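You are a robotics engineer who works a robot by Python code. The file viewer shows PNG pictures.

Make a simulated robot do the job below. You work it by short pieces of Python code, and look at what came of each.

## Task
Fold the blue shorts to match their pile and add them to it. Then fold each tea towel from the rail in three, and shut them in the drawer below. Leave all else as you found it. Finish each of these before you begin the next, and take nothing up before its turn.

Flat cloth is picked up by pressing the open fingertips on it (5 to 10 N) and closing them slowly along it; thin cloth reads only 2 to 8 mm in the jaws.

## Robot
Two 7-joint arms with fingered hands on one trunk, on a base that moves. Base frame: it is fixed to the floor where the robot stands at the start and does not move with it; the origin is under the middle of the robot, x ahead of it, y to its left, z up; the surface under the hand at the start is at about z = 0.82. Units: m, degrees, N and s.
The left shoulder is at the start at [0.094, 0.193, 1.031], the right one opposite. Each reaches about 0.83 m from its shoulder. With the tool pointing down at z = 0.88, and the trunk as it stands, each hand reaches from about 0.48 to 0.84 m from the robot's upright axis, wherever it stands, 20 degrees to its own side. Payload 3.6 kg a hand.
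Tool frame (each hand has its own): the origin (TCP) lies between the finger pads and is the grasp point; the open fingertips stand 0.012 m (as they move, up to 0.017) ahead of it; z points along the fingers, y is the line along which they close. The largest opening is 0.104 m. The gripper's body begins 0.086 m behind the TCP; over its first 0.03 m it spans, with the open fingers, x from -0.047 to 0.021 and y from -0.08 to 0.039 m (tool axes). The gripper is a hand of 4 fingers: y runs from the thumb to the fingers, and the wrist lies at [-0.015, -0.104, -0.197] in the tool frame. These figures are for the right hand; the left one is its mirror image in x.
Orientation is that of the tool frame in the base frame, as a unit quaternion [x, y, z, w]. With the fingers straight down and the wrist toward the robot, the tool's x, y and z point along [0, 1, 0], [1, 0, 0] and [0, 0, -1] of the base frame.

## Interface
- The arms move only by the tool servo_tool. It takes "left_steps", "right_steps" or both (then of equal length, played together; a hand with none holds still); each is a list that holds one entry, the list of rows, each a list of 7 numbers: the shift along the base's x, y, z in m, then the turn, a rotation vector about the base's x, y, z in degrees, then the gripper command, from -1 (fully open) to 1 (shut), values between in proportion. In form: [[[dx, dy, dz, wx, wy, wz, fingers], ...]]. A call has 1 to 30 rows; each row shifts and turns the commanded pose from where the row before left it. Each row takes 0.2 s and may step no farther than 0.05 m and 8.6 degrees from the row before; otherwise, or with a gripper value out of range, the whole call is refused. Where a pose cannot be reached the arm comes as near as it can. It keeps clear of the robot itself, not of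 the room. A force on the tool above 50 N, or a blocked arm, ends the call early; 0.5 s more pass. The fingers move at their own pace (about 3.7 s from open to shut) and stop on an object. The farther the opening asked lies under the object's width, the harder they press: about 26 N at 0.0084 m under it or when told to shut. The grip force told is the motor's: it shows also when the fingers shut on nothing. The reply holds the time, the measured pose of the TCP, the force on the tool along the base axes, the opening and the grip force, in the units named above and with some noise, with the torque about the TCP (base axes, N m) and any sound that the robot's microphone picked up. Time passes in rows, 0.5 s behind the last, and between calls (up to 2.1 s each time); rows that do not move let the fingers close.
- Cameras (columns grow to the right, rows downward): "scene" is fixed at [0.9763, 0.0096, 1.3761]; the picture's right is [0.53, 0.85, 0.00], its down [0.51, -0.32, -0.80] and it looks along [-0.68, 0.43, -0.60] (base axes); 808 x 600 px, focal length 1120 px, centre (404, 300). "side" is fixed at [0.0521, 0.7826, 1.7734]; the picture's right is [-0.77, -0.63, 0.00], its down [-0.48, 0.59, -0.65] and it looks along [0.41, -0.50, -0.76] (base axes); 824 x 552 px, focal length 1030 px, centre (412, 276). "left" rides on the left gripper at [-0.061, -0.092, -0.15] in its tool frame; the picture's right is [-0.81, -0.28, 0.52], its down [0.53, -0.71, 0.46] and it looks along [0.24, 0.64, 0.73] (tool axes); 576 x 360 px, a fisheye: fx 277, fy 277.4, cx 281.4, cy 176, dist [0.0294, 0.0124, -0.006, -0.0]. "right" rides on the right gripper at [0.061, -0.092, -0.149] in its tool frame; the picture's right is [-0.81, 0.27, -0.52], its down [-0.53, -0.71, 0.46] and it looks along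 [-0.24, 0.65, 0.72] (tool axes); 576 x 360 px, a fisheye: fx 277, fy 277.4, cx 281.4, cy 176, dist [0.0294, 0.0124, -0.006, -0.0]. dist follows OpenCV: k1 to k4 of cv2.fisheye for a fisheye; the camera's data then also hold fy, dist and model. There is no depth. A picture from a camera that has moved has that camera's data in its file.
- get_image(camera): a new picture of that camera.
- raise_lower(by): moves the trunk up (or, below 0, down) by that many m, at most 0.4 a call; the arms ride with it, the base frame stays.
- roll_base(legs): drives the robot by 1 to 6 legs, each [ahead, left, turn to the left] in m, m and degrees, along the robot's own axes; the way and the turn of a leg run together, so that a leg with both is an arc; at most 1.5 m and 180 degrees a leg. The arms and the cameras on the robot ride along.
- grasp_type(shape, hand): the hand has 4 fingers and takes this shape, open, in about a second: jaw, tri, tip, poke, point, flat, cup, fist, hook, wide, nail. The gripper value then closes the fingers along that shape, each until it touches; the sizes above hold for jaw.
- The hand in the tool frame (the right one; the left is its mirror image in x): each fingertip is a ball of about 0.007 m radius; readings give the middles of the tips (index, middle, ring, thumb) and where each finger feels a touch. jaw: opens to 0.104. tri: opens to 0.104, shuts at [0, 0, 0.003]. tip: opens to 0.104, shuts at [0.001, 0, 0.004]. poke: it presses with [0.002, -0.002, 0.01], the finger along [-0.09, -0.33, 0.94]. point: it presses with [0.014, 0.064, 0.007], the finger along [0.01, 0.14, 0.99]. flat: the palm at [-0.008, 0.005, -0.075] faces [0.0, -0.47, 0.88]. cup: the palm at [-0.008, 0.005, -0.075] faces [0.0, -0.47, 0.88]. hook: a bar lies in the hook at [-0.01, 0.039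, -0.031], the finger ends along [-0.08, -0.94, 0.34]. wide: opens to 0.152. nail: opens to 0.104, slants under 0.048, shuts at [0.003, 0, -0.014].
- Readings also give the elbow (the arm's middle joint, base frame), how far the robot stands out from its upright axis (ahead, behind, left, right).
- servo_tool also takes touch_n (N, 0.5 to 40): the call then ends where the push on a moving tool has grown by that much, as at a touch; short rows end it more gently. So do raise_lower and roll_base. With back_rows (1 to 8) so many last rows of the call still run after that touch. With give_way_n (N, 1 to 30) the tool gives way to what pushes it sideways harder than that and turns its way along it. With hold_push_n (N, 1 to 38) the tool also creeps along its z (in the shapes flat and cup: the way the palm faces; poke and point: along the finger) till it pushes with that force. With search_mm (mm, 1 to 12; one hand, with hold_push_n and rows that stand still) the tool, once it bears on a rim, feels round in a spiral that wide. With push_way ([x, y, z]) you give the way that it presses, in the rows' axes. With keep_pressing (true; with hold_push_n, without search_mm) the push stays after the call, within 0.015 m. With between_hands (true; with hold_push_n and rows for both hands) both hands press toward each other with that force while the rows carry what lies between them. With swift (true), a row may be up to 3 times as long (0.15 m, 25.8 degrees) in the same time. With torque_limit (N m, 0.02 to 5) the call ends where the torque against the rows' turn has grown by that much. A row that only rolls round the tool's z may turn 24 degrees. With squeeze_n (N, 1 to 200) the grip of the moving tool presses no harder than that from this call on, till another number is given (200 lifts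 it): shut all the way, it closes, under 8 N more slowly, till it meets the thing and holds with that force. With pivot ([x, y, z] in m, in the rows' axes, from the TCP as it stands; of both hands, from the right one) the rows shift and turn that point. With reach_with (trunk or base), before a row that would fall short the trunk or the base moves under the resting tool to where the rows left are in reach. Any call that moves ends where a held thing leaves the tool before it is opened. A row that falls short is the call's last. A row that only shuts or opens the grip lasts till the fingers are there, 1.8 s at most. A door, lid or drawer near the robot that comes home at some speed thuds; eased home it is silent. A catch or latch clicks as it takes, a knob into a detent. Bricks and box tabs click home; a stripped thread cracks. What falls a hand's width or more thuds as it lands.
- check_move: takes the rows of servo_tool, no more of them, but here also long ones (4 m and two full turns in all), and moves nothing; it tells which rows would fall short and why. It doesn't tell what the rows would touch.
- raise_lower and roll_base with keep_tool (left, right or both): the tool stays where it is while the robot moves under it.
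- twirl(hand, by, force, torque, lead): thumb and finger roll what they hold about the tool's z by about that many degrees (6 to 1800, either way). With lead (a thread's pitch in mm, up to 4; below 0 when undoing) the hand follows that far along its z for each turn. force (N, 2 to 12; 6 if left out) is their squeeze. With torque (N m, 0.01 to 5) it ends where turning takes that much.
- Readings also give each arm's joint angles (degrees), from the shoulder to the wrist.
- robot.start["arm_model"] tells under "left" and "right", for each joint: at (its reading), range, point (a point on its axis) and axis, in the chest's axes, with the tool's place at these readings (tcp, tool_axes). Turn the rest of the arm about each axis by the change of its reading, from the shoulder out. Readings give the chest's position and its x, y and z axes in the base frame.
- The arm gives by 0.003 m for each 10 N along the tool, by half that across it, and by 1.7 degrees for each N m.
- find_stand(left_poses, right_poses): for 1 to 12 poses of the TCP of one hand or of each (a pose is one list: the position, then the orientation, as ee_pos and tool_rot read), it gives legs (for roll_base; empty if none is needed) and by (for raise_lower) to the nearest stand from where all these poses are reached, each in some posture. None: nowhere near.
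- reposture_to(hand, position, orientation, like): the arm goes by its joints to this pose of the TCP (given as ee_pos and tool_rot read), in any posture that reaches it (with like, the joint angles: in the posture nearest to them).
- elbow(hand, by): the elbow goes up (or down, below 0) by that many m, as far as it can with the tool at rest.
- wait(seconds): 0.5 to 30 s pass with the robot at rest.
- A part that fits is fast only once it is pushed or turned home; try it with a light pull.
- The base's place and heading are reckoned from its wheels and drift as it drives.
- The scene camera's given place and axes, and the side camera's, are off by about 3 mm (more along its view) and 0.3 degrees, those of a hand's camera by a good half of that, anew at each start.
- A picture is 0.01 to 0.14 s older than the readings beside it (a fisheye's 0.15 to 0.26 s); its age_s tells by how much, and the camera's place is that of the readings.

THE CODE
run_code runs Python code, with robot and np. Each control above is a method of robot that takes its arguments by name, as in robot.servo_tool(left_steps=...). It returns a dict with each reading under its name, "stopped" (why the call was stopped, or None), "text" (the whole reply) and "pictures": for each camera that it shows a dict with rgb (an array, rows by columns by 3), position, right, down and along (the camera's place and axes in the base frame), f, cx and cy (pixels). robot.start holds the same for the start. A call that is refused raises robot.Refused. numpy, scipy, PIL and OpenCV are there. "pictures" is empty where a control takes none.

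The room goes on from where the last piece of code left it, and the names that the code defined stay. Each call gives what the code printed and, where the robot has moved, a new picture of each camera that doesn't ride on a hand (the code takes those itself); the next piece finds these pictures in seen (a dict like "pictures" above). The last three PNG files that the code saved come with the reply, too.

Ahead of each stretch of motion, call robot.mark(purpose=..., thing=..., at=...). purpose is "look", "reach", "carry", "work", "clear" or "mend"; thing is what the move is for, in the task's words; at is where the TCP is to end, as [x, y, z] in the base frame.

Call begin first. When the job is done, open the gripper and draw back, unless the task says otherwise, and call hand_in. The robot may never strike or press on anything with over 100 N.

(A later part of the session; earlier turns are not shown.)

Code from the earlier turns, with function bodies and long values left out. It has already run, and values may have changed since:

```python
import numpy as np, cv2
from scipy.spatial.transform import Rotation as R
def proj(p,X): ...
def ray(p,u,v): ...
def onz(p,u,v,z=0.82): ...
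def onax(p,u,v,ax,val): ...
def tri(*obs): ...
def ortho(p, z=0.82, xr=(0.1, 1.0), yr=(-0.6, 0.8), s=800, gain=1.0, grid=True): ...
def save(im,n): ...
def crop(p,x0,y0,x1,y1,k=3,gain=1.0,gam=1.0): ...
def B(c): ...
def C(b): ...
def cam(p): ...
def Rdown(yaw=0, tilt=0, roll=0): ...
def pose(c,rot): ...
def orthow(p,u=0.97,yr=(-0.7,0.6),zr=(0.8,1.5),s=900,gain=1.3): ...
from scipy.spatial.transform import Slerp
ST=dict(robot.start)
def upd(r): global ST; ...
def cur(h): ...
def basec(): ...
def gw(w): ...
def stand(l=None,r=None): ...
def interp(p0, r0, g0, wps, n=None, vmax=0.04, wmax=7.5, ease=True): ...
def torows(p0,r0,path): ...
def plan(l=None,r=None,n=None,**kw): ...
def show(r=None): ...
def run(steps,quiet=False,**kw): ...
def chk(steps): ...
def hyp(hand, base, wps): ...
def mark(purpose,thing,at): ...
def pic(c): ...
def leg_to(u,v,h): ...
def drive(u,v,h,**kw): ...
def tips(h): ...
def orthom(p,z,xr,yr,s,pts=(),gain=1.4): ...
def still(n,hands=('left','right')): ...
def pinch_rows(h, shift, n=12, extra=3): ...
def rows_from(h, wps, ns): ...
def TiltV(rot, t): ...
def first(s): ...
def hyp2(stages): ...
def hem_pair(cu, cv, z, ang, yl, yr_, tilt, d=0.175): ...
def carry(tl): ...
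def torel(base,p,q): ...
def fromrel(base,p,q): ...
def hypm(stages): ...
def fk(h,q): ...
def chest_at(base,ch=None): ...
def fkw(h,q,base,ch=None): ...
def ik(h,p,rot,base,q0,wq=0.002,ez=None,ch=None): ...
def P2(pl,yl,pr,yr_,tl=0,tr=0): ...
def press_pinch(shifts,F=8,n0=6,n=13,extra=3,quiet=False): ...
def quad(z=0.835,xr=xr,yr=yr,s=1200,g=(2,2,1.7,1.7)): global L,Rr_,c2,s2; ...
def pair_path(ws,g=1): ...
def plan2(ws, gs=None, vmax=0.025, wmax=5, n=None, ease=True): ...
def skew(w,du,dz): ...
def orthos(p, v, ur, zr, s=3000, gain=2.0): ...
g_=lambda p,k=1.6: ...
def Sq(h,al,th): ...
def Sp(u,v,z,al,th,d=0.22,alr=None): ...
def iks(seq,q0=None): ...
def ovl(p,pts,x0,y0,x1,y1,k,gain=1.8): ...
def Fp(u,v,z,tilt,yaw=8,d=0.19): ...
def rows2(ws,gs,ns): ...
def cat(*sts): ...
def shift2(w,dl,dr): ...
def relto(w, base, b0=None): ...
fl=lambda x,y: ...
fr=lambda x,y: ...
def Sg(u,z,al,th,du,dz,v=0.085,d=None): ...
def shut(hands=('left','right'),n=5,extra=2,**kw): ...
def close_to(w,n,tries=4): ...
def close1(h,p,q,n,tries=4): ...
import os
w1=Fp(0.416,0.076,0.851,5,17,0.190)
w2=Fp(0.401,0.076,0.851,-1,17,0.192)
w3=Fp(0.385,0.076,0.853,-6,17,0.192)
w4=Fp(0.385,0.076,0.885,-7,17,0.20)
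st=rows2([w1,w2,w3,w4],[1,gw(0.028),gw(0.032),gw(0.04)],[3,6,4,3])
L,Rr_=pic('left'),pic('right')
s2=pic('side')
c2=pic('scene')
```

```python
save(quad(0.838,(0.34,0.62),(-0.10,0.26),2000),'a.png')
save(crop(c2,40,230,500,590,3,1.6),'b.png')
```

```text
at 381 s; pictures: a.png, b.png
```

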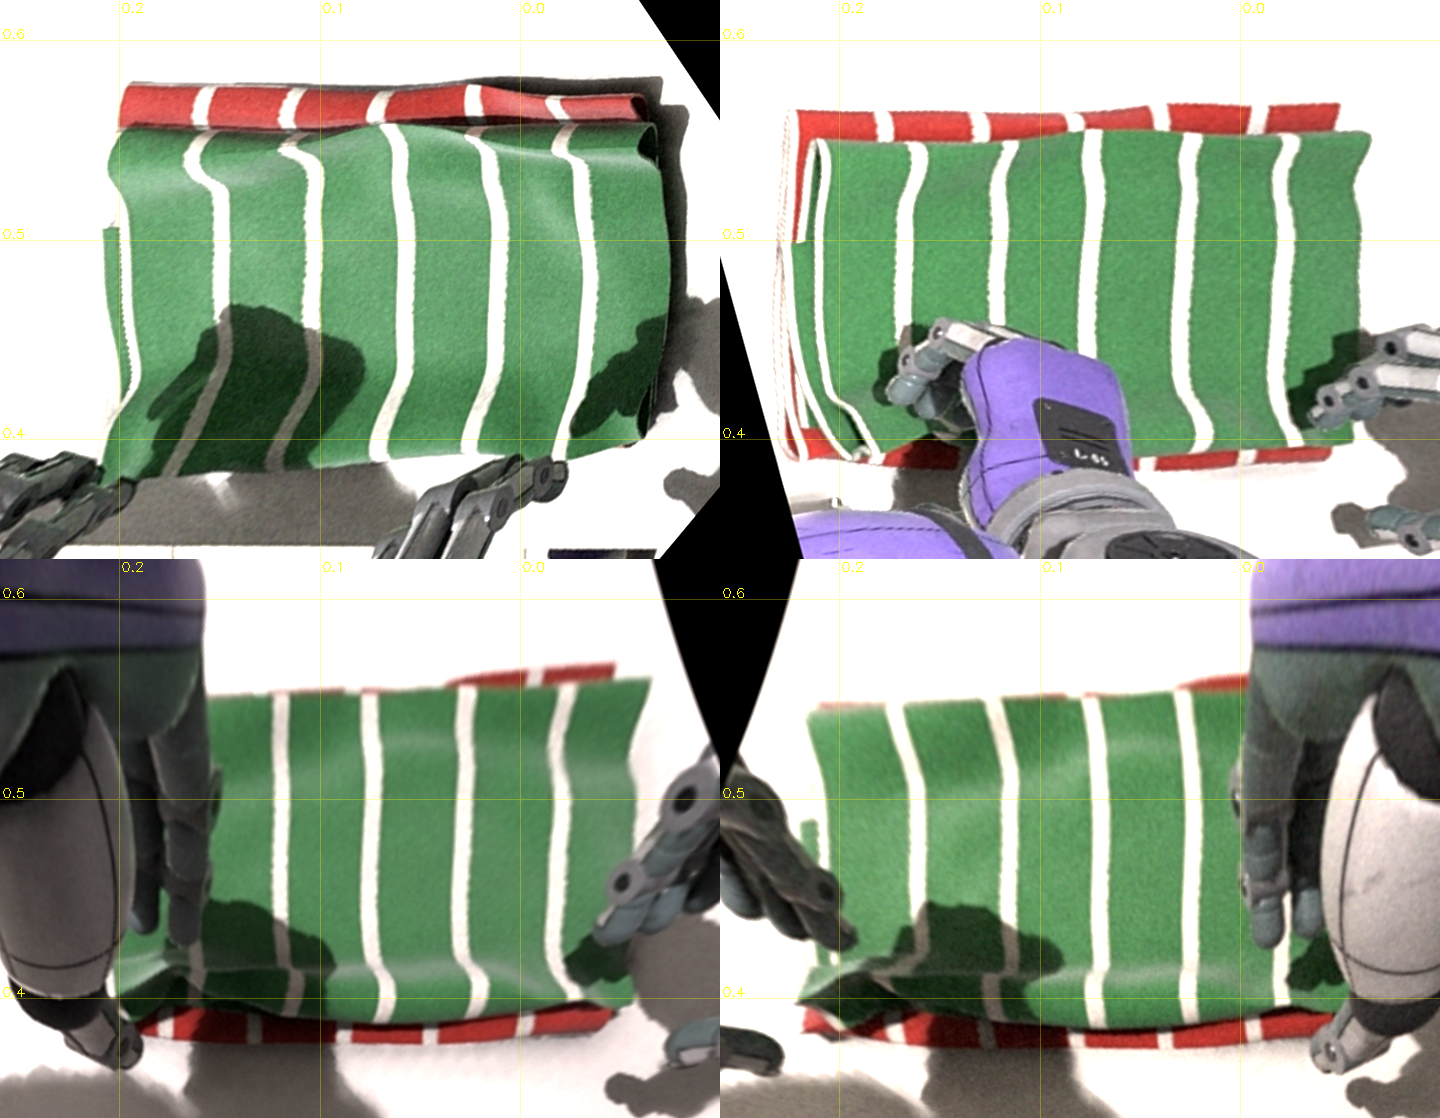

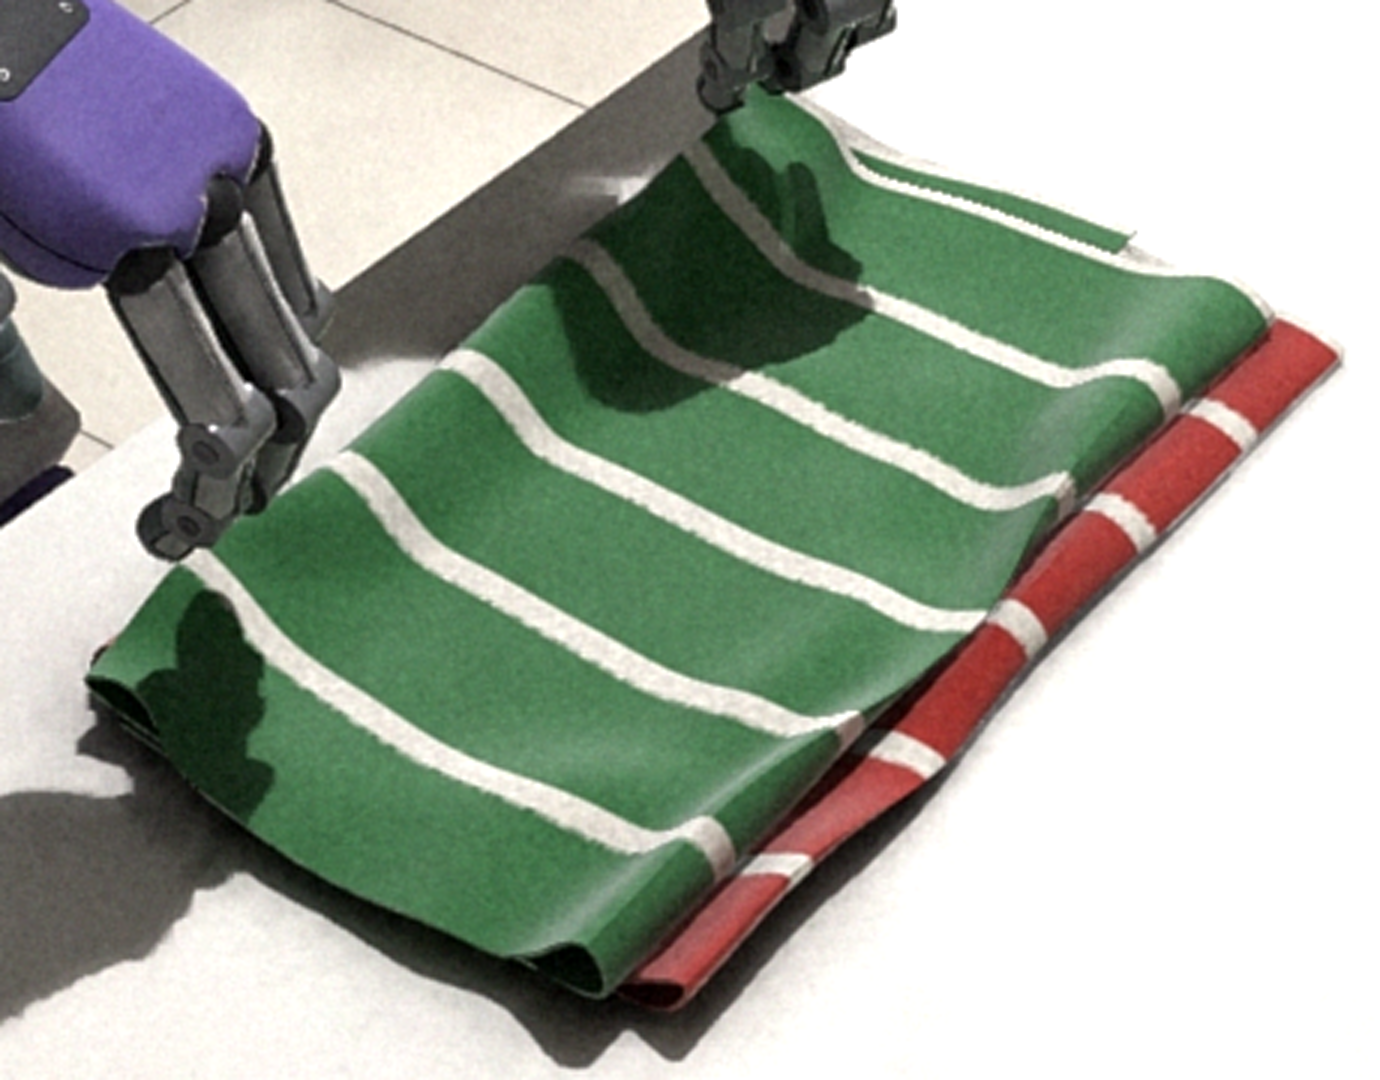

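```python
bY=(0.15,0.04,-23)
pre=Sp(0.80,-0.352,1.07,45,18,0.27,alr=25)
gY=Sp(0.903,-0.375,1.062,45,15,0.215,alr=25)
l1=Sp(0.845,-0.372,1.11,50,13,0.212,alr=32)
l2=Sp(0.785,-0.368,1.24,52,10,0.212,alr=38)
l3=Sp(0.725,-0.362,1.39,55,8,0.214,alr=42)
iks([(bY,[pre,gY,l1,l2,l3])])
print(hyp2([(bY,[pre,gY,l1,l2,l3])]))
save(np.hstack([orthow(Rr_,0.903,(-0.6,-0.1),(0.95,1.35),1500,1.6),orthow(s2,0.903,(-0.6,-0.1),(0.95,1.35),1500,1.6)]),'a.png')
```

```text
(0.15, 0.04, -23) [ 0.8  -0.35  1.07] [125, 18, -72, 96, 17, -98, 167] e0.0 el[0.62 0.12 1.03] | [124, 44, -66, 69, 60, -40, 106] e0.0 el[ 0.31 -0.45  1.03]
(0.15, 0.04, -23) [ 0.9  -0.38  1.06] [127, 7, -75, 62, 13, -74, 163] e0.0 el[0.6  0.07 1.04] | [130, 11, -55, 11, 81, -28, 60] e0.0019 el[ 0.43 -0.33  1.07]
(0.15, 0.04, -23) [ 0.84 -0.37  1.11] [129, 12, -73, 79, 15, -82, 162] e0.0 el[0.61 0.09 1.05] | [126, 30, -56, 46, 77, -37, 78] e0.0 el[ 0.37 -0.41  1.04]
(0.15, 0.04, -23) [ 0.78 -0.37  1.24] [141, 9, -67, 79, 23, -89, 155] e0.0 el[0.6  0.08 1.12] | [137, 33, -51, 45, 85, -50, 71] e0.0 el[ 0.35 -0.42  1.1 ]
(0.15, 0.04, -23) [ 0.72 -0.36  1.39] [159, 1, -59, 62, 31, -89, 142] e0.0 el[0.54 0.06 1.21] | [161, 20, -29, 11, 71, -64, 55] e0.0076 el[ 0.34 -0.35  1.22]
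right hand would fall short: row 2, 5 (row 2: the arm is stretched; short by 0.007 m and 0.0 degrees; the last pose is in reach with the trunk moved by 0.05 m; with reach_with the robot looks for a place from which the rows are in reach)
at 381 s; pictures: scene, side, a.png
```

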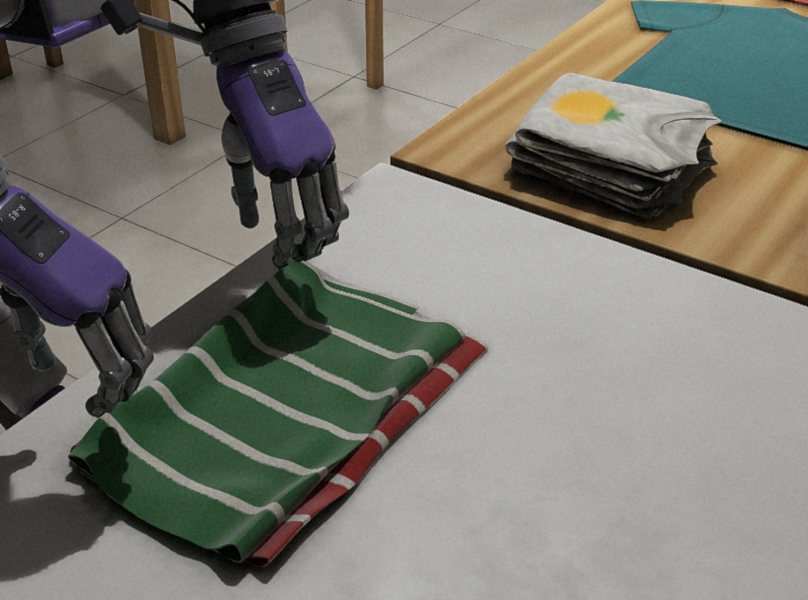

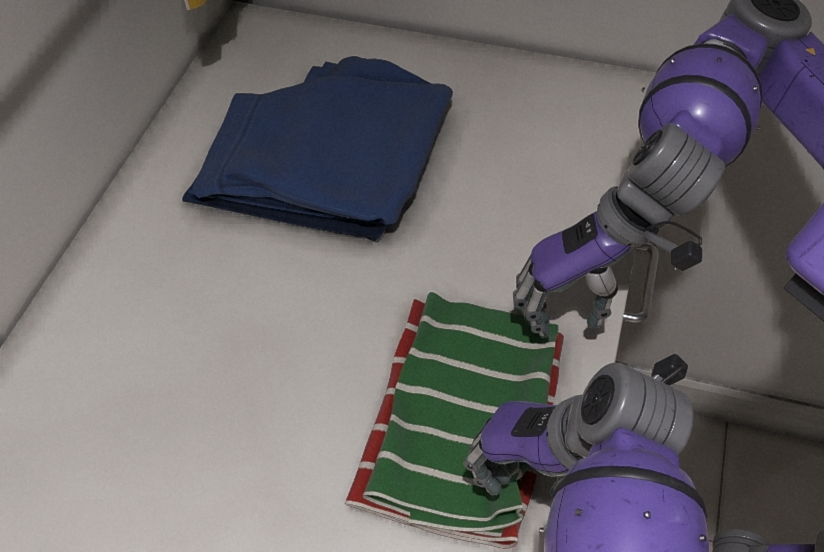

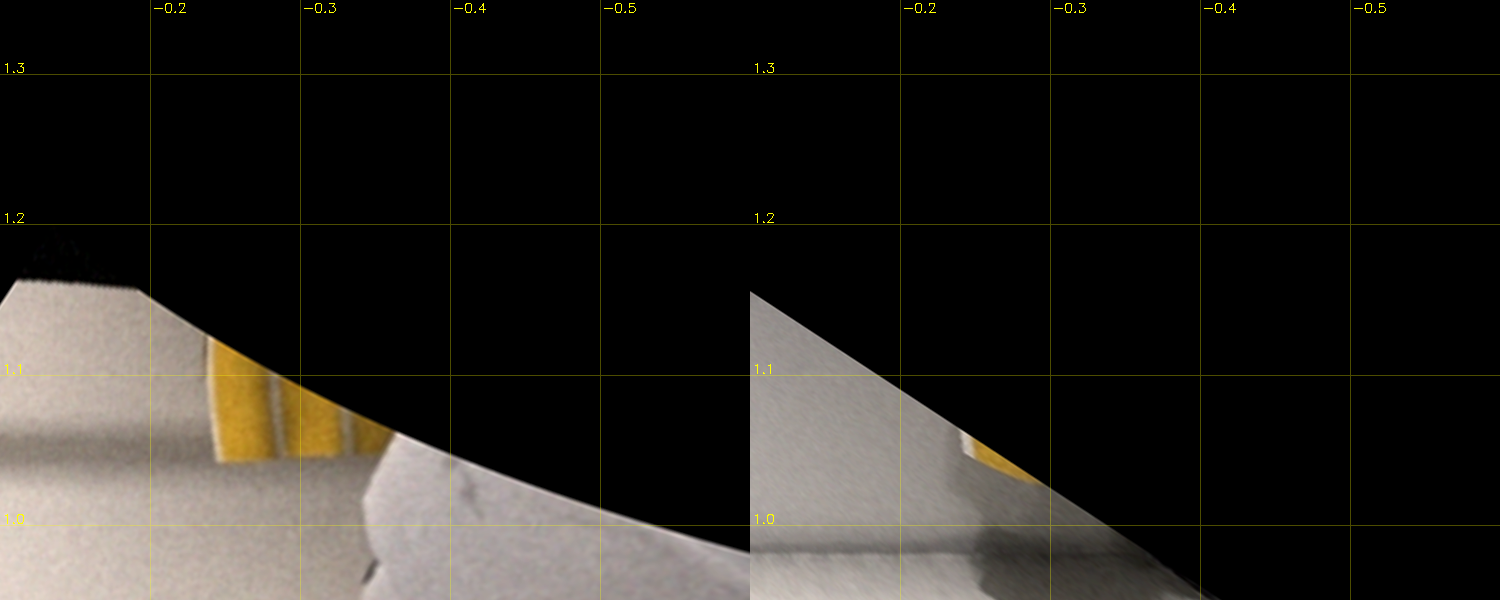

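```python
pre=Sp(0.815,-0.352,1.07,45,18,0.27,alr=25)
l3=Sp(0.725,-0.355,1.39,55,8,0.214,alr=42)
for bY in [(0.19,0.04,-23),(0.21,0.03,-25),(0.19,0.04,-20)]:
    iks([(bY,[pre,gY,l1,l2,l3])])
    print(hyp2([(bY,[pre,gY,l1,l2,l3])]))
print({k:ST[k] for k in ST if 'stand' in k or 'out' in k})
print(robot.start['arm_model']['left'])
```

```text
(0.19, 0.04, -23) [ 0.82 -0.35  1.07] [125, 17, -72, 101, 17, -103, 168] e0.0 el[0.66 0.12 1.03] | [123, 49, -66, 77, 59, -41, 109] e0.0 el[ 0.33 -0.46  1.03]
(0.19, 0.04, -23) [ 0.9  -0.38  1.06] [126, 9, -75, 73, 12, -83, 166] e0.0 el[0.65 0.08 1.04] | [125, 30, -66, 48, 64, -31, 96] e0.0 el[ 0.41 -0.41  1.03]
(0.19, 0.04, -23) [ 0.84 -0.37  1.11] [129, 12, -73, 87, 15, -89, 164] e0.0 el[0.65 0.09 1.05] | [125, 41, -62, 63, 75, -36, 90] e0.0 el[ 0.36 -0.44  1.04]
(0.19, 0.04, -23) [ 0.78 -0.37  1.24] [142, 8, -66, 86, 23, -97, 157] e0.0 el[0.63 0.08 1.13] | [136, 43, -55, 60, 87, -50, 79] e0.0 el[ 0.35 -0.45  1.09]
(0.19, 0.04, -23) [ 0.72 -0.36  1.39] [159, 2, -58, 70, 31, -97, 145] e0.0 el[0.58 0.07 1.21] | [158, 32, -52, 32, 92, -67, 67] e0.0 el[ 0.35 -0.4   1.19]
every row is in reach
(0.21, 0.03, -25) [ 0.82 -0.35  1.07] [124, 20, -70, 108, 17, -109, 168] e0.0 el[0.69 0.11 1.03] | [121, 49, -64, 82, 56, -43, 112] e0.0 el[ 0.33 -0.48  1.02]
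(0.21, 0.03, -25) [ 0.9  -0.38  1.06] [124, 14, -74, 83, 12, -89, 166] e0.0 el[0.68 0.08 1.03] | [123, 32, -65, 57, 57, -33, 104] e0.0 el[ 0.41 -0.43  1.03]
(0.21, 0.03, -25) [ 0.84 -0.37  1.11] [128, 16, -71, 95, 15, -95, 165] e0.0 el[0.68 0.09 1.05] | [123, 42, -61, 69, 71, -38, 95] e0.0 el[ 0.36 -0.46  1.03]
(0.21, 0.03, -25) [ 0.78 -0.37  1.24] [141, 11, -64, 93, 23, -102, 157] e0.0 el[0.66 0.07 1.12] | [134, 43, -53, 66, 85, -51, 84] e0.0 el[ 0.35 -0.46  1.08]
(0.21, 0.03, -25) [ 0.72 -0.36  1.39] [159, 4, -56, 77, 31, -103, 145] e0.0 el[0.61 0.06 1.21] | [155, 34, -50, 42, 90, -67, 73] e0.0 el[ 0.35 -0.42  1.18]
every row is in reach
(0.19, 0.04, -20) [ 0.82 -0.35  1.07] [125, 13, -72, 98, 17, -101, 168] e0.0 el[0.65 0.12 1.04] | [122, 54, -66, 79, 59, -41, 110] e0.0 el[ 0.33 -0.47  1.03]
(0.19, 0.04, -20) [ 0.9  -0.38  1.06] [126, 4, -75, 69, 12, -80, 165] e0.0 el[0.64 0.07 1.04] | [124, 36, -67, 53, 62, -32, 100] e0.0 el[ 0.41 -0.42  1.03]
(0.19, 0.04, -20) [ 0.84 -0.37  1.11] [129, 7, -73, 83, 15, -88, 164] e0.0 el[0.64 0.09 1.05] | [124, 47, -62, 66, 75, -36, 92] e0.0 el[ 0.36 -0.45  1.04]
(0.19, 0.04, -20) [ 0.78 -0.37  1.24] [142, 4, -66, 83, 22, -95, 157] e0.0 el[0.62 0.08 1.13] | [136, 48, -55, 63, 87, -51, 81] e0.0 el[ 0.35 -0.45  1.08]
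(0.19, 0.04, -20) [ 0.72 -0.36  1.39] [159, -2, -57, 67, 31, -95, 144] e0.0 el[0.57 0.07 1.21] | [158, 37, -53, 37, 91, -68, 69] e0.0 el[ 0.36 -0.4   1.19]
every row is in reach
{'stands out': [0.5, 0.29, 0.48, 0.5], "left joints allow a turn about the tool's z of": [230.0, -140.0], "right joints allow a turn about the tool's z of": [140.0, -220.0]}
{'at': [7.3, 62.7, 74.51, 127.49, 85.15, -101.32, 11.16], 'range': [[-66.0, 170.0], [-23.0, 147.0], [-147.0, 147.0], [2.0, 144.0], [-164.0, 164.0], [-115.0, 115.0], [-172.0, 172.0]], 'point': [[0.02, 0.1246, 0.0], [0.02, 0.1926, 0.0], [0.0255, 0.2758, -0.0426], [0.0427, 0.4827, -0.1162], [0.055, 0.4936, -0.0209], [0.0723, 0.4564, 0.1706], [0.125, 0.4563, 0.1547]], 'axis': [[0.0, -1.0, 0.0], [0.9919, 0.0, 0.127], [-0.0583, -0.8886, 0.4549], [0.986, -0.1225, -0.113], [-0.0884, 0.1902, -0.9778], [-0.0574, -0.9809, -0.1856], [-0.9577, 0.0016, 0.2877]], 'slides': [False, False, False, False, False, False, False], 'tcp': [0.2732, 0.4411, 0.0734], 'tool_axes': [[0.0017, 1.0, 0.0002], [0.8061, -0.0015, 0.5917], [0.5917, -0.0008, -0.8061]]}
at 381 s; pictures: scene, side
```

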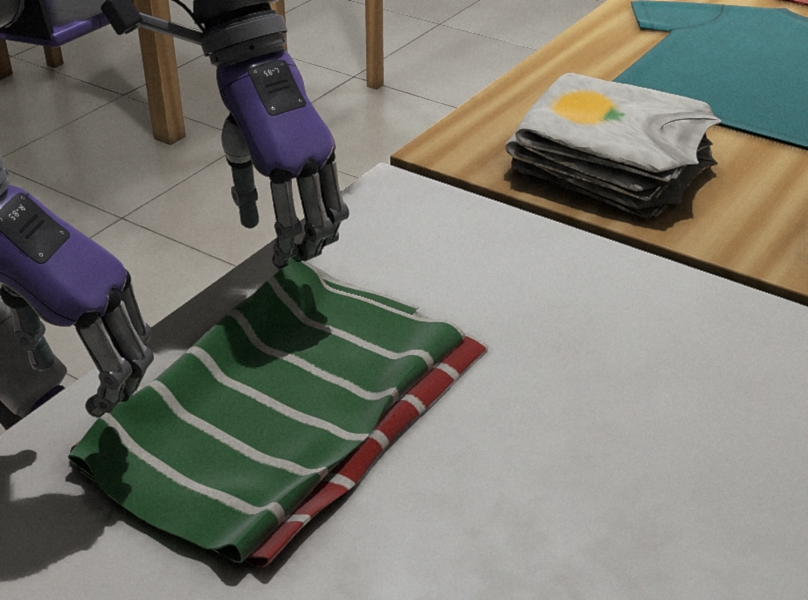

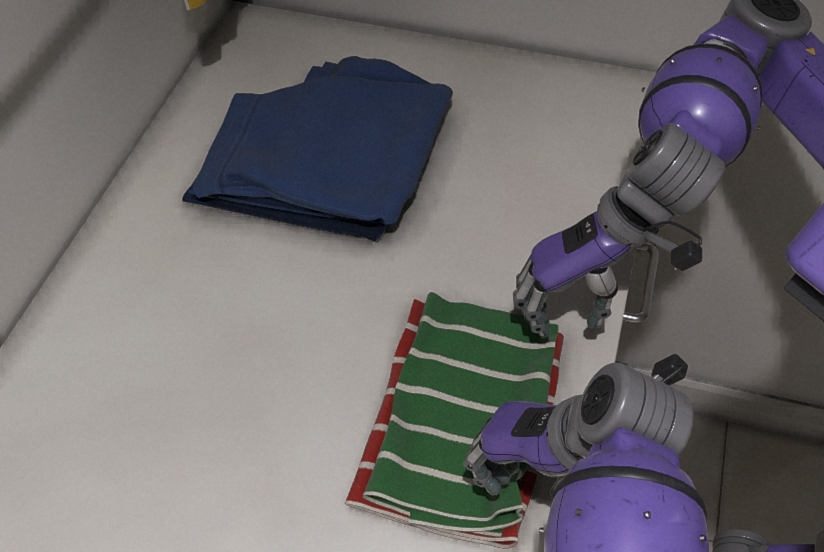

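```python
bY=(0.185,0.04,-23)
pre=Sp(0.81,-0.352,1.07,52,18,0.27,alr=25)
wp=relto(pre,bY)
print(wp[0].round(3),wp[2].round(3))
c0=cur('left')+cur('right')
def midw(a,b,t,dz=0,du=0):
    o=[]
    for i in(0,2):
        o+= [np.array(a[i])*(1-t)+np.array(b[i])*t+[du,0,dz], Slerp([0,1],R.concatenate([a[i+1],b[i+1]]))(t)]
    return tuple(o)
wm=midw(c0,wp,0.4,dz=0.03)
iks([(tuple(basec().round(3)),[midw(c0,wp,0.2,0.02),wm,midw(c0,wp,0.7,0.015),wp])])
st=plan2([wm,wp],[gw(0.05),gw(0.065)],vmax=0.035,wmax=7)
print(len(st['left_steps'][0])); t=chk(st)
```

```text
[0.634 0.094 1.07 ] [ 0.739 -0.155  1.07 ]
(np.float64(-0.042), np.float64(0.086), np.float64(0.0)) [0.45 0.05 0.94] [136, 53, -80, 133, 71, -78, 86] e0.0 el[0.26 0.51 1.07] | [134, 63, -79, 126, 79, -72, 66] e0.0 el[ 0.22 -0.37  1.06]
(np.float64(-0.042), np.float64(0.086), np.float64(0.0)) [0.51 0.03 0.99] [135, 51, -76, 129, 62, -77, 107] e0.0 el[0.27 0.5  1.07] | [133, 64, -76, 114, 79, -63, 71] e0.0 el[ 0.21 -0.37  1.06]
(np.float64(-0.042), np.float64(0.086), np.float64(0.0)) [0.6  0.   1.03] [128, 40, -74, 123, 39, -84, 141] e0.0 el[0.31 0.46 1.05] | [128, 60, -73, 97, 73, -49, 87] e0.0 el[ 0.23 -0.36  1.04]
(np.float64(-0.042), np.float64(0.086), np.float64(0.0)) [ 0.69 -0.03  1.07] [126, 22, -73, 104, 20, -95, 169] e0.0 el[0.35 0.37 1.04] | [124, 49, -69, 77, 60, -40, 110] e0.0 el[ 0.28 -0.32  1.03]
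21
check: every row is in reach
left fingertips at the last pose, as now bent (base frame): [[0.548, 0.37, 1.068], [0.544, 0.367, 1.052], [0.537, 0.363, 1.036], [0.542, 0.316, 1.075]]
right fingertips at the last pose, as now bent (base frame): [[0.766, 0.155, 1.07], [0.763, 0.151, 1.054], [0.758, 0.144, 1.039], [0.713, 0.17, 1.071]]
at 381 s; pictures: scene, side
```

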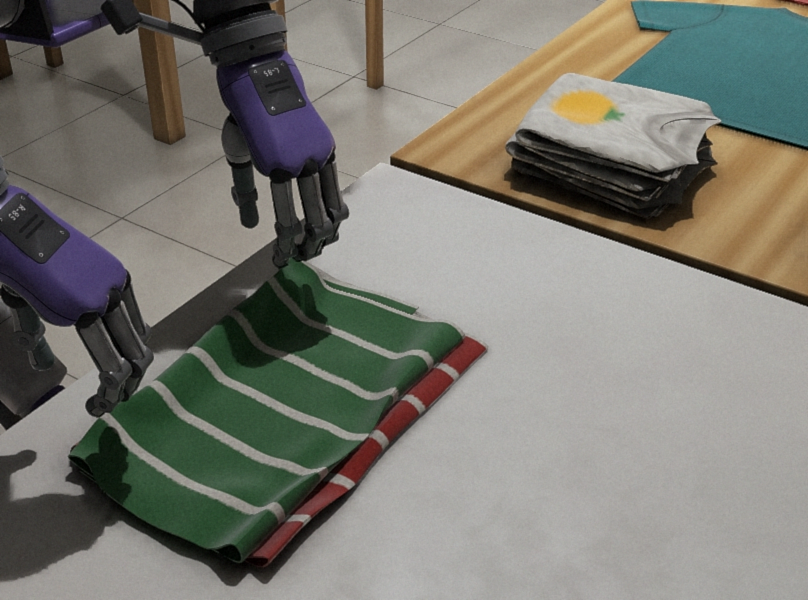

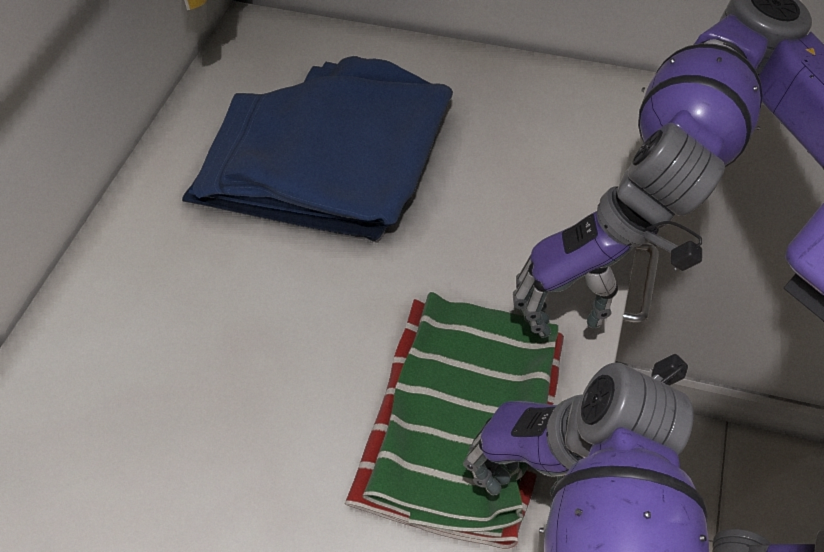

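```python
mark('reach','yellow tea towel',pre[0])
r=run(st)
L,Rr_=pic('left'),pic('right')
save(np.vstack([crop(L,0,0,576,360,2,1.4),crop(Rr_,0,0,576,360,2,1.4)]),'a.png')
save(np.hstack([orthow(L,0.903,(-0.65,-0.1),(0.95,1.4),1400,1.5),orthow(Rr_,0.903,(-0.65,-0.1),(0.95,1.4),1400,1.5)]),'b.png')
```

```text
left joints allow a turn about the tool's z of [210.0, -70.0]
   right joints allow a turn about the tool's z of [60.0, -90.0]
left [0.6334 0.0939 1.0699] y [ 0.45  0.86 -0.24] z [ 0.85 -0.5  -0.19] F [-0.1 -0.7  0.7] w 0.0646 gf 0.0 q [118.6, 20.2, -65.4, 104.2, 14.5, -96.2, 162.7] elb [0.35 0.36 1.01]
right [ 0.7398 -0.156   1.0691] y [ 0.73 -0.67 -0.13] z [ 0.63  0.73 -0.28] F [1.7 0.4 0.2] w 0.0629 gf 0.2 q [125.0, 48.6, -70.7, 75.4, 60.7, -38.3, 110.0] elb [ 0.28 -0.32  1.04]
base [-0.042  0.086  0.   ] chest [0.033 0.084 1.046] t 386.1
at 386 s; pictures: scene, side, a.png, b.png
```

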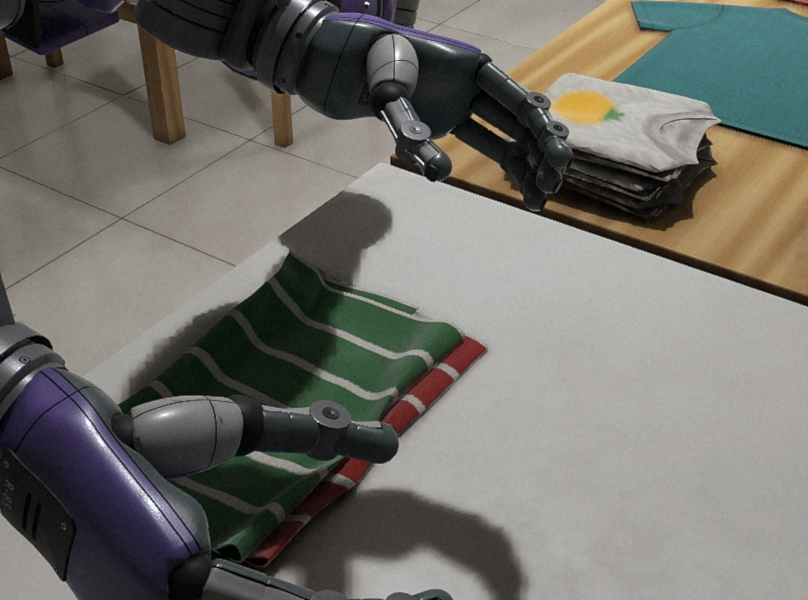

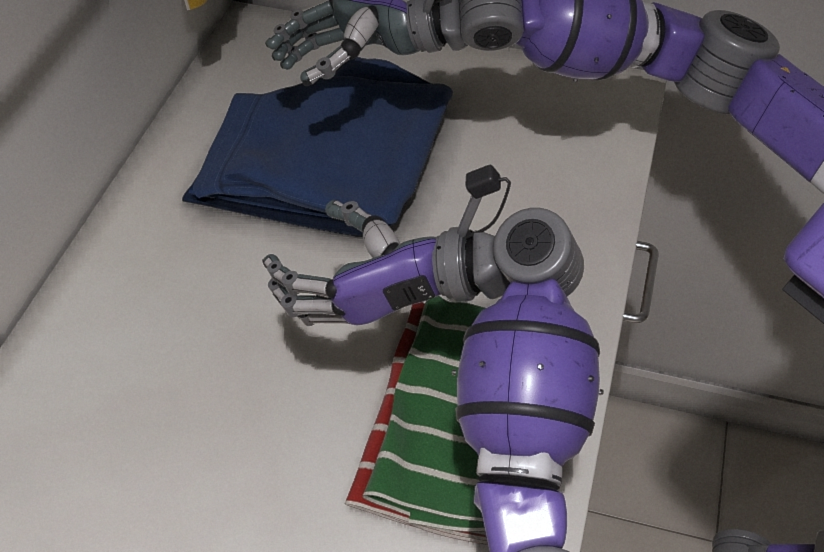

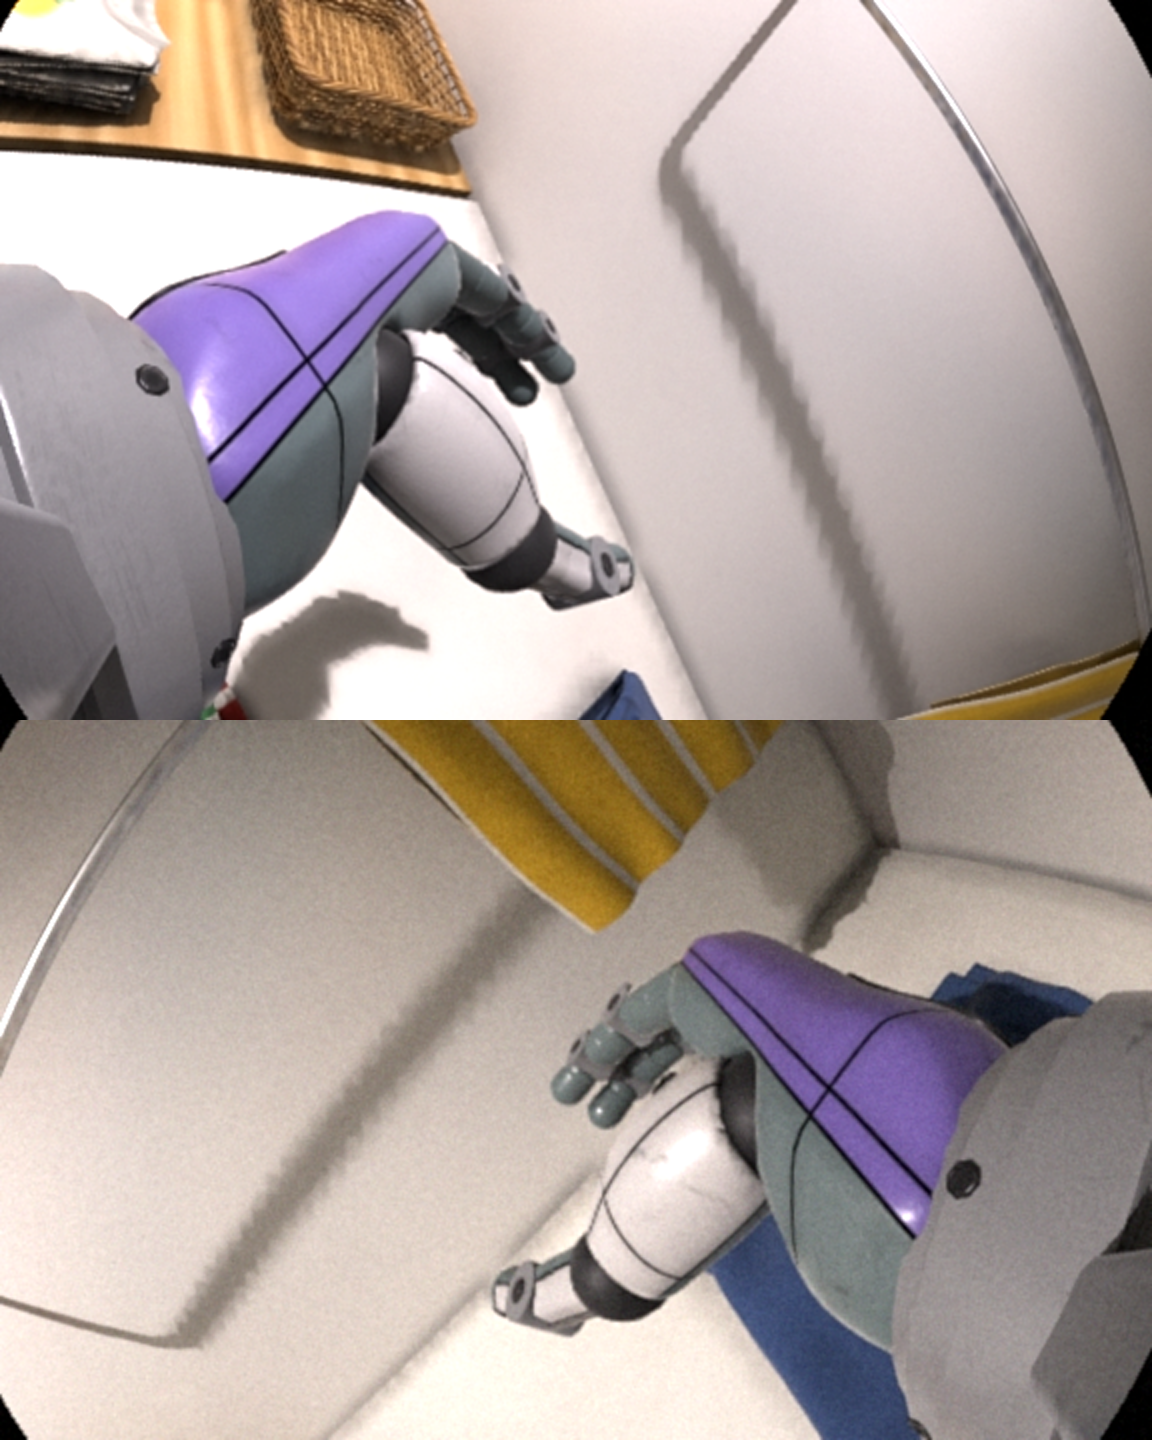

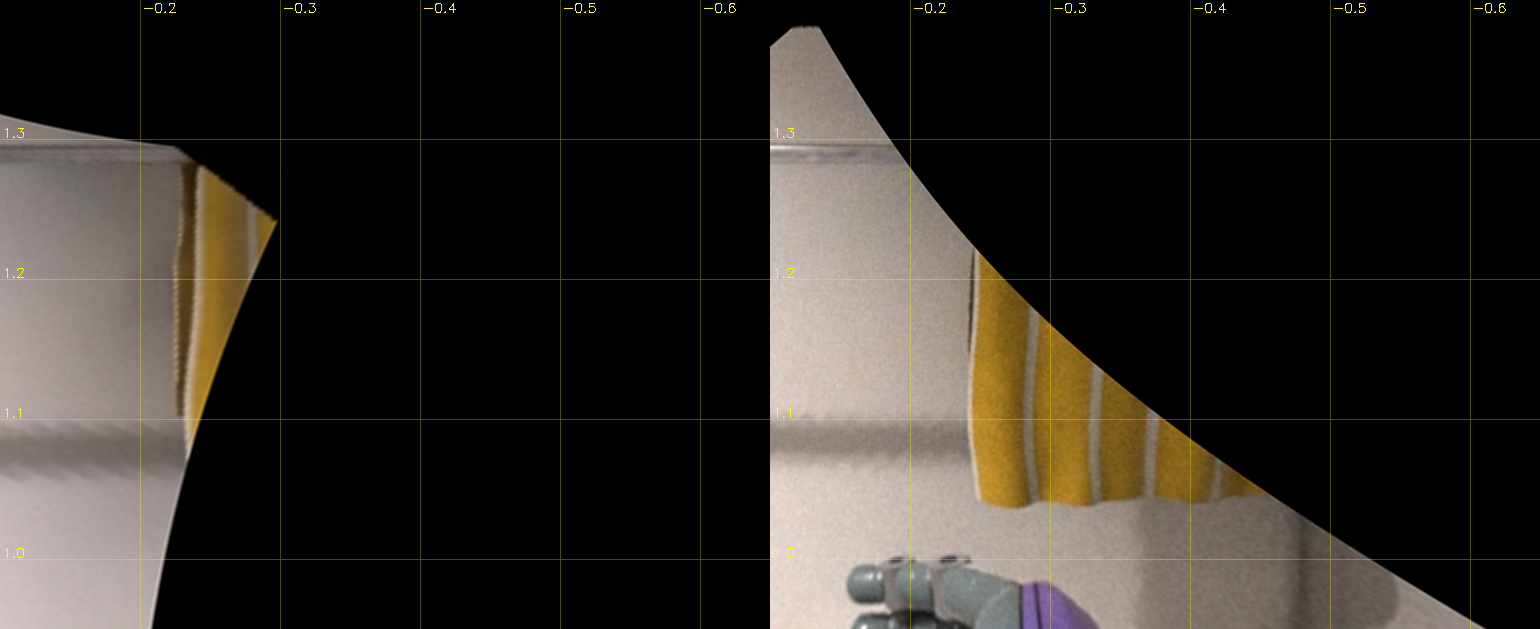

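```python
print(onz(Rr_,443,65,0.82),onz(Rr_,520,77,0.82),onz(Rr_,570,88,0.82))
print(onz(s2,232,3,0.82),onz(s2,440,35,0.82),onz(s2,666,72,0.82))
Rr0=Rr_
```

```text
[ 0.99025233 -0.56788452  0.82      ] [ 0.81169284 -0.57114946  0.82      ] [ 0.71789999 -0.57342649  0.82      ]
[ 1.01019102 -0.57321006  0.82      ] [ 0.67179378 -0.57940282  0.82      ] [ 0.32835863 -0.58039709  0.82      ]
at 386 s; pictures: none, as the robot has not moved
```

```python
bY=(0.195,0.06,-23)
print(hyp2([(bY,[gY,l1,l2,l3])]))
r=drive(*bY)
L,Rr_=pic('left'),pic('right')
save(np.vstack([crop(L,0,0,576,360,2,1.4),crop(Rr_,0,0,576,360,2,1.4)]),'a.png')
save(np.hstack([orthow(L,0.903,(-0.65,-0.1),(0.95,1.4),1400,1.5),orthow(Rr_,0.903,(-0.65,-0.1),(0.95,1.4),1400,1.5)]),'b.png')
```

```text
every row is in reach
left [ 0.8224 -0.1908  1.0691] y [ 0.74  0.62 -0.24] z [ 0.59 -0.78 -0.19] F [ 0.  -0.2  0.3] w 0.0646 gf 0.1 q [118.6, 20.2, -65.5, 104.1, 14.4, -96.1, 162.7] elb [0.66 0.16 1.01]
right [ 0.8244 -0.4613  1.0689] y [ 0.41 -0.9  -0.13] z [ 0.86  0.43 -0.28] F [2.1 0.  0.1] w 0.0629 gf 0.1 q [125.0, 48.6, -70.7, 75.6, 60.4, -38.4, 110.2] elb [ 0.33 -0.44  1.04]
base [  0.189   0.061 -22.7  ] chest [0.263 0.03  1.046] t 388.1
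at 388 s; pictures: scene, side, a.png, b.png
```

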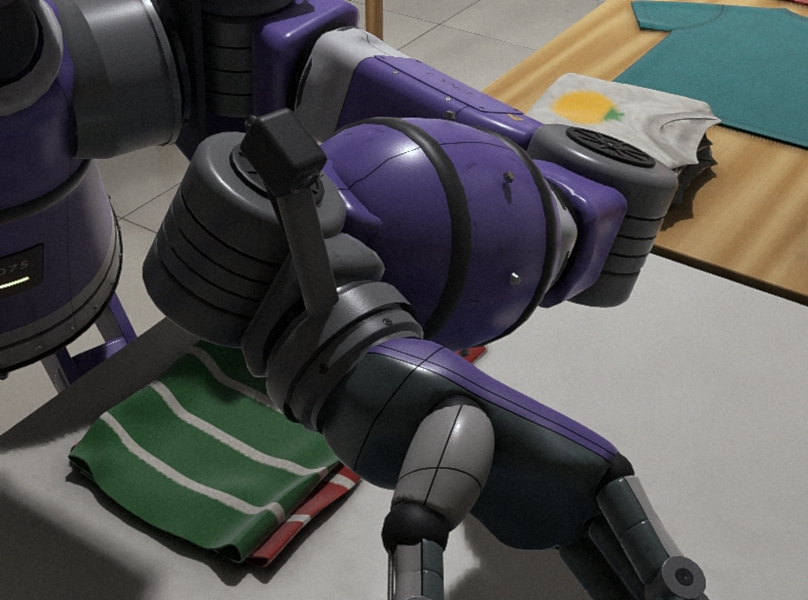

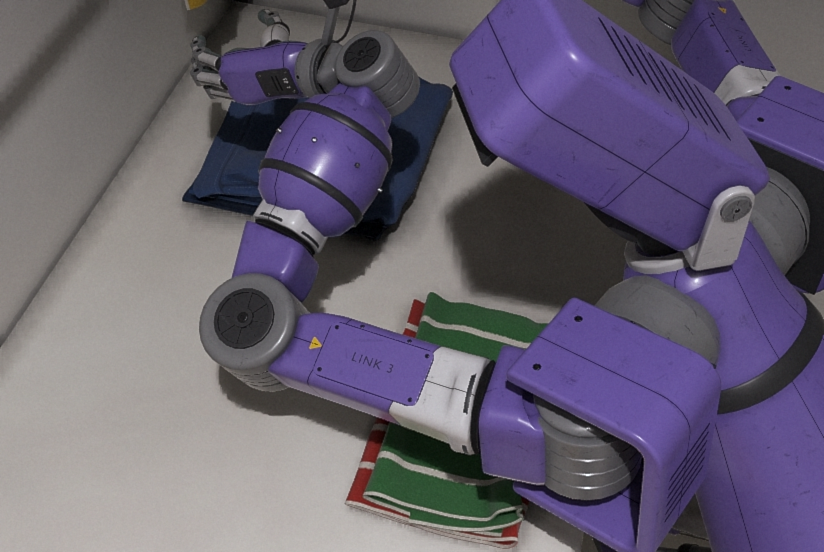

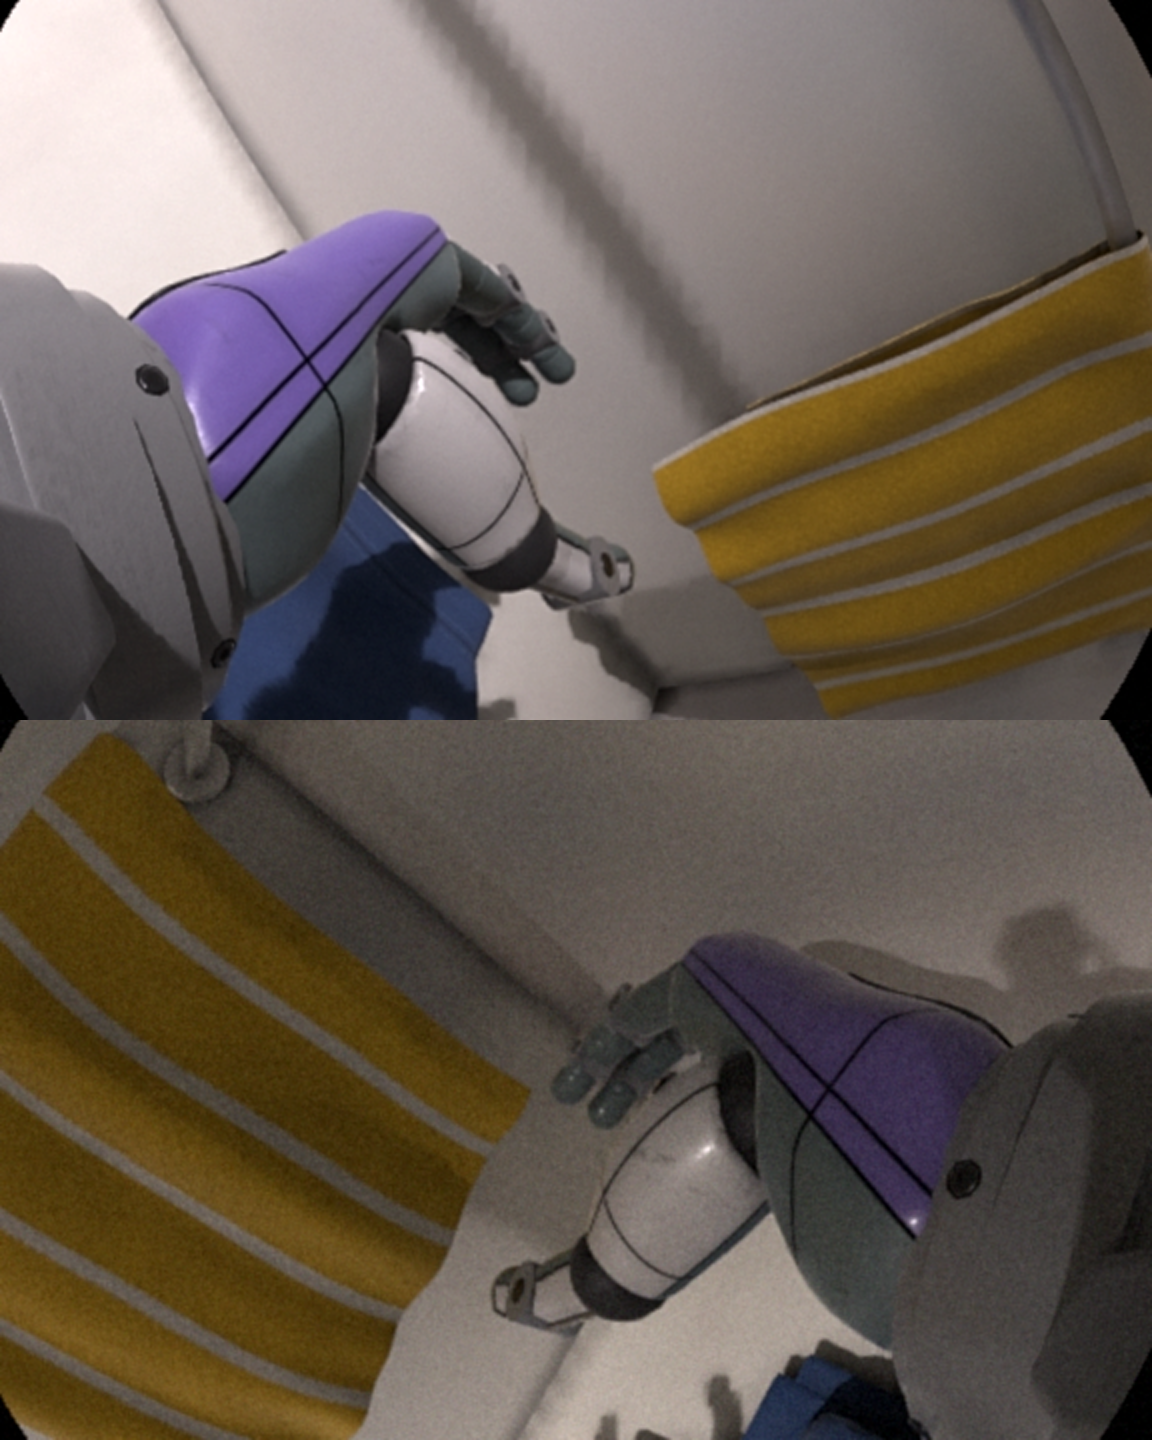

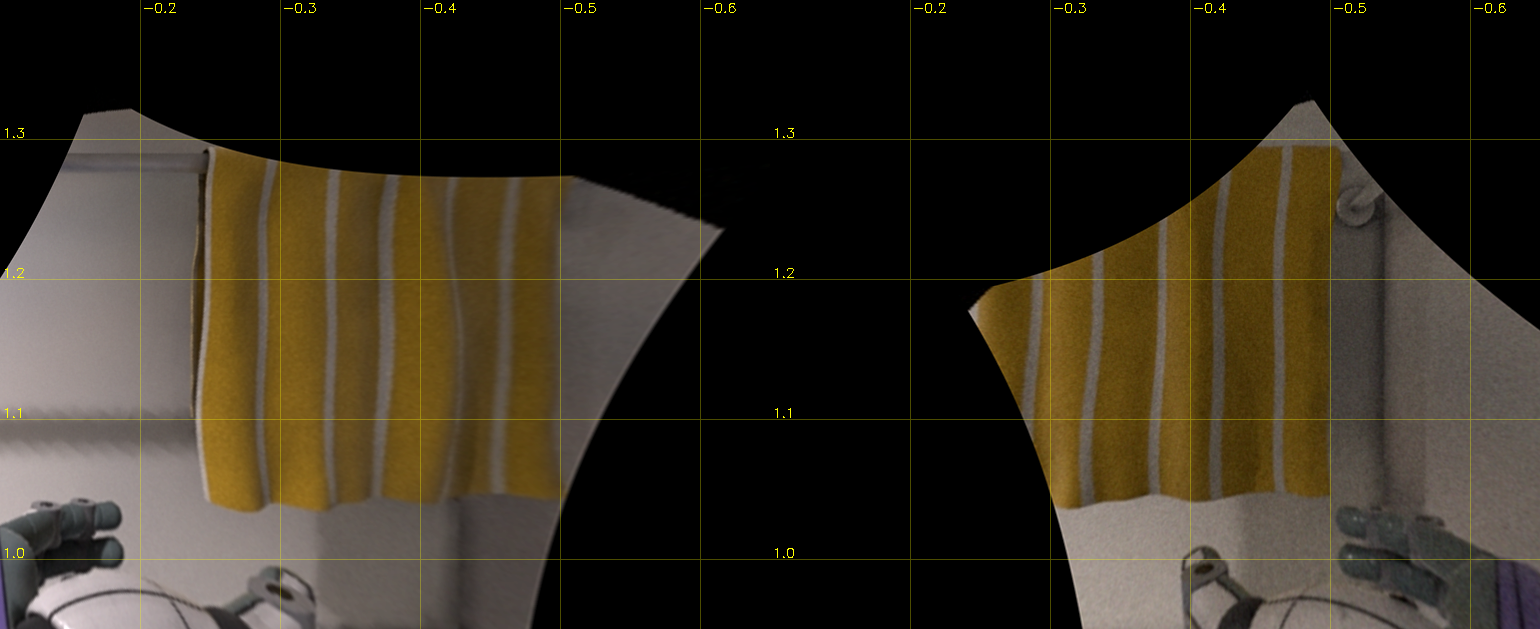

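```python
print('Lc',tri((L,326.5,234.5),(Rr0,297,106.5)))
print('s1',tri((L,346.5,264),(Rr0,318,85)))
print('s2',tri((L,363,291.5),(Rr0,341,60)))
print('s3',tri((L,381,308),(Rr_,184,339)))
print('s4',tri((L,398,328.5),(Rr_,199.5,299)))
print('s5',tri((L,409,343.5),(Rr_,224,259.5)))
print('s6',tri((L,409,343.5),(Rr_,245.5,215.5)))
print('Rc',tri((L,418,358),(Rr_,265,186.5)))
print('wall corner',onz(L,329,344,0.82),onz(Rr_,292,303,0.82))
save(np.hstack([crop(L,310,210,450,360,5,1.8),crop(Rr_,160,170,300,320,5,2.2)]),'a.png')
```

```text
Lc (array([ 0.9047, -0.25  ,  1.0414]), [[-0.2, 0.0], [-0.0, -0.1]])
s1 (array([ 0.8944, -0.2855,  1.0457]), [[-1.2, 0.3], [-0.5, -0.9]])
s2 (array([ 0.8948, -0.3296,  1.0439]), [[0.2, -0.1], [0.1, 0.2]])
s3 (array([ 0.8756, -0.343 ,  1.0596]), [[-1.6, 1.2], [-2.2, -1.2]])
s4 (array([ 0.8748, -0.3823,  1.0645]), [[-0.6, 0.4], [-0.9, -0.5]])
s5 (array([ 0.8773, -0.4211,  1.0625]), [[-1.3, 0.9], [-2.1, -1.2]])
s6 (array([ 0.9073, -0.4649,  1.0465]), [[-0.4, 0.2], [-0.6, -0.3]])
Rc (array([ 0.9003, -0.4978,  1.0487]), [[-0.7, 0.5], [-1.1, -0.7]])
wall corner [ 1.00890666 -0.57330589  0.82      ] [ 1.0101813  -0.38807317  0.82      ]
at 388 s; pictures: a.png
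```

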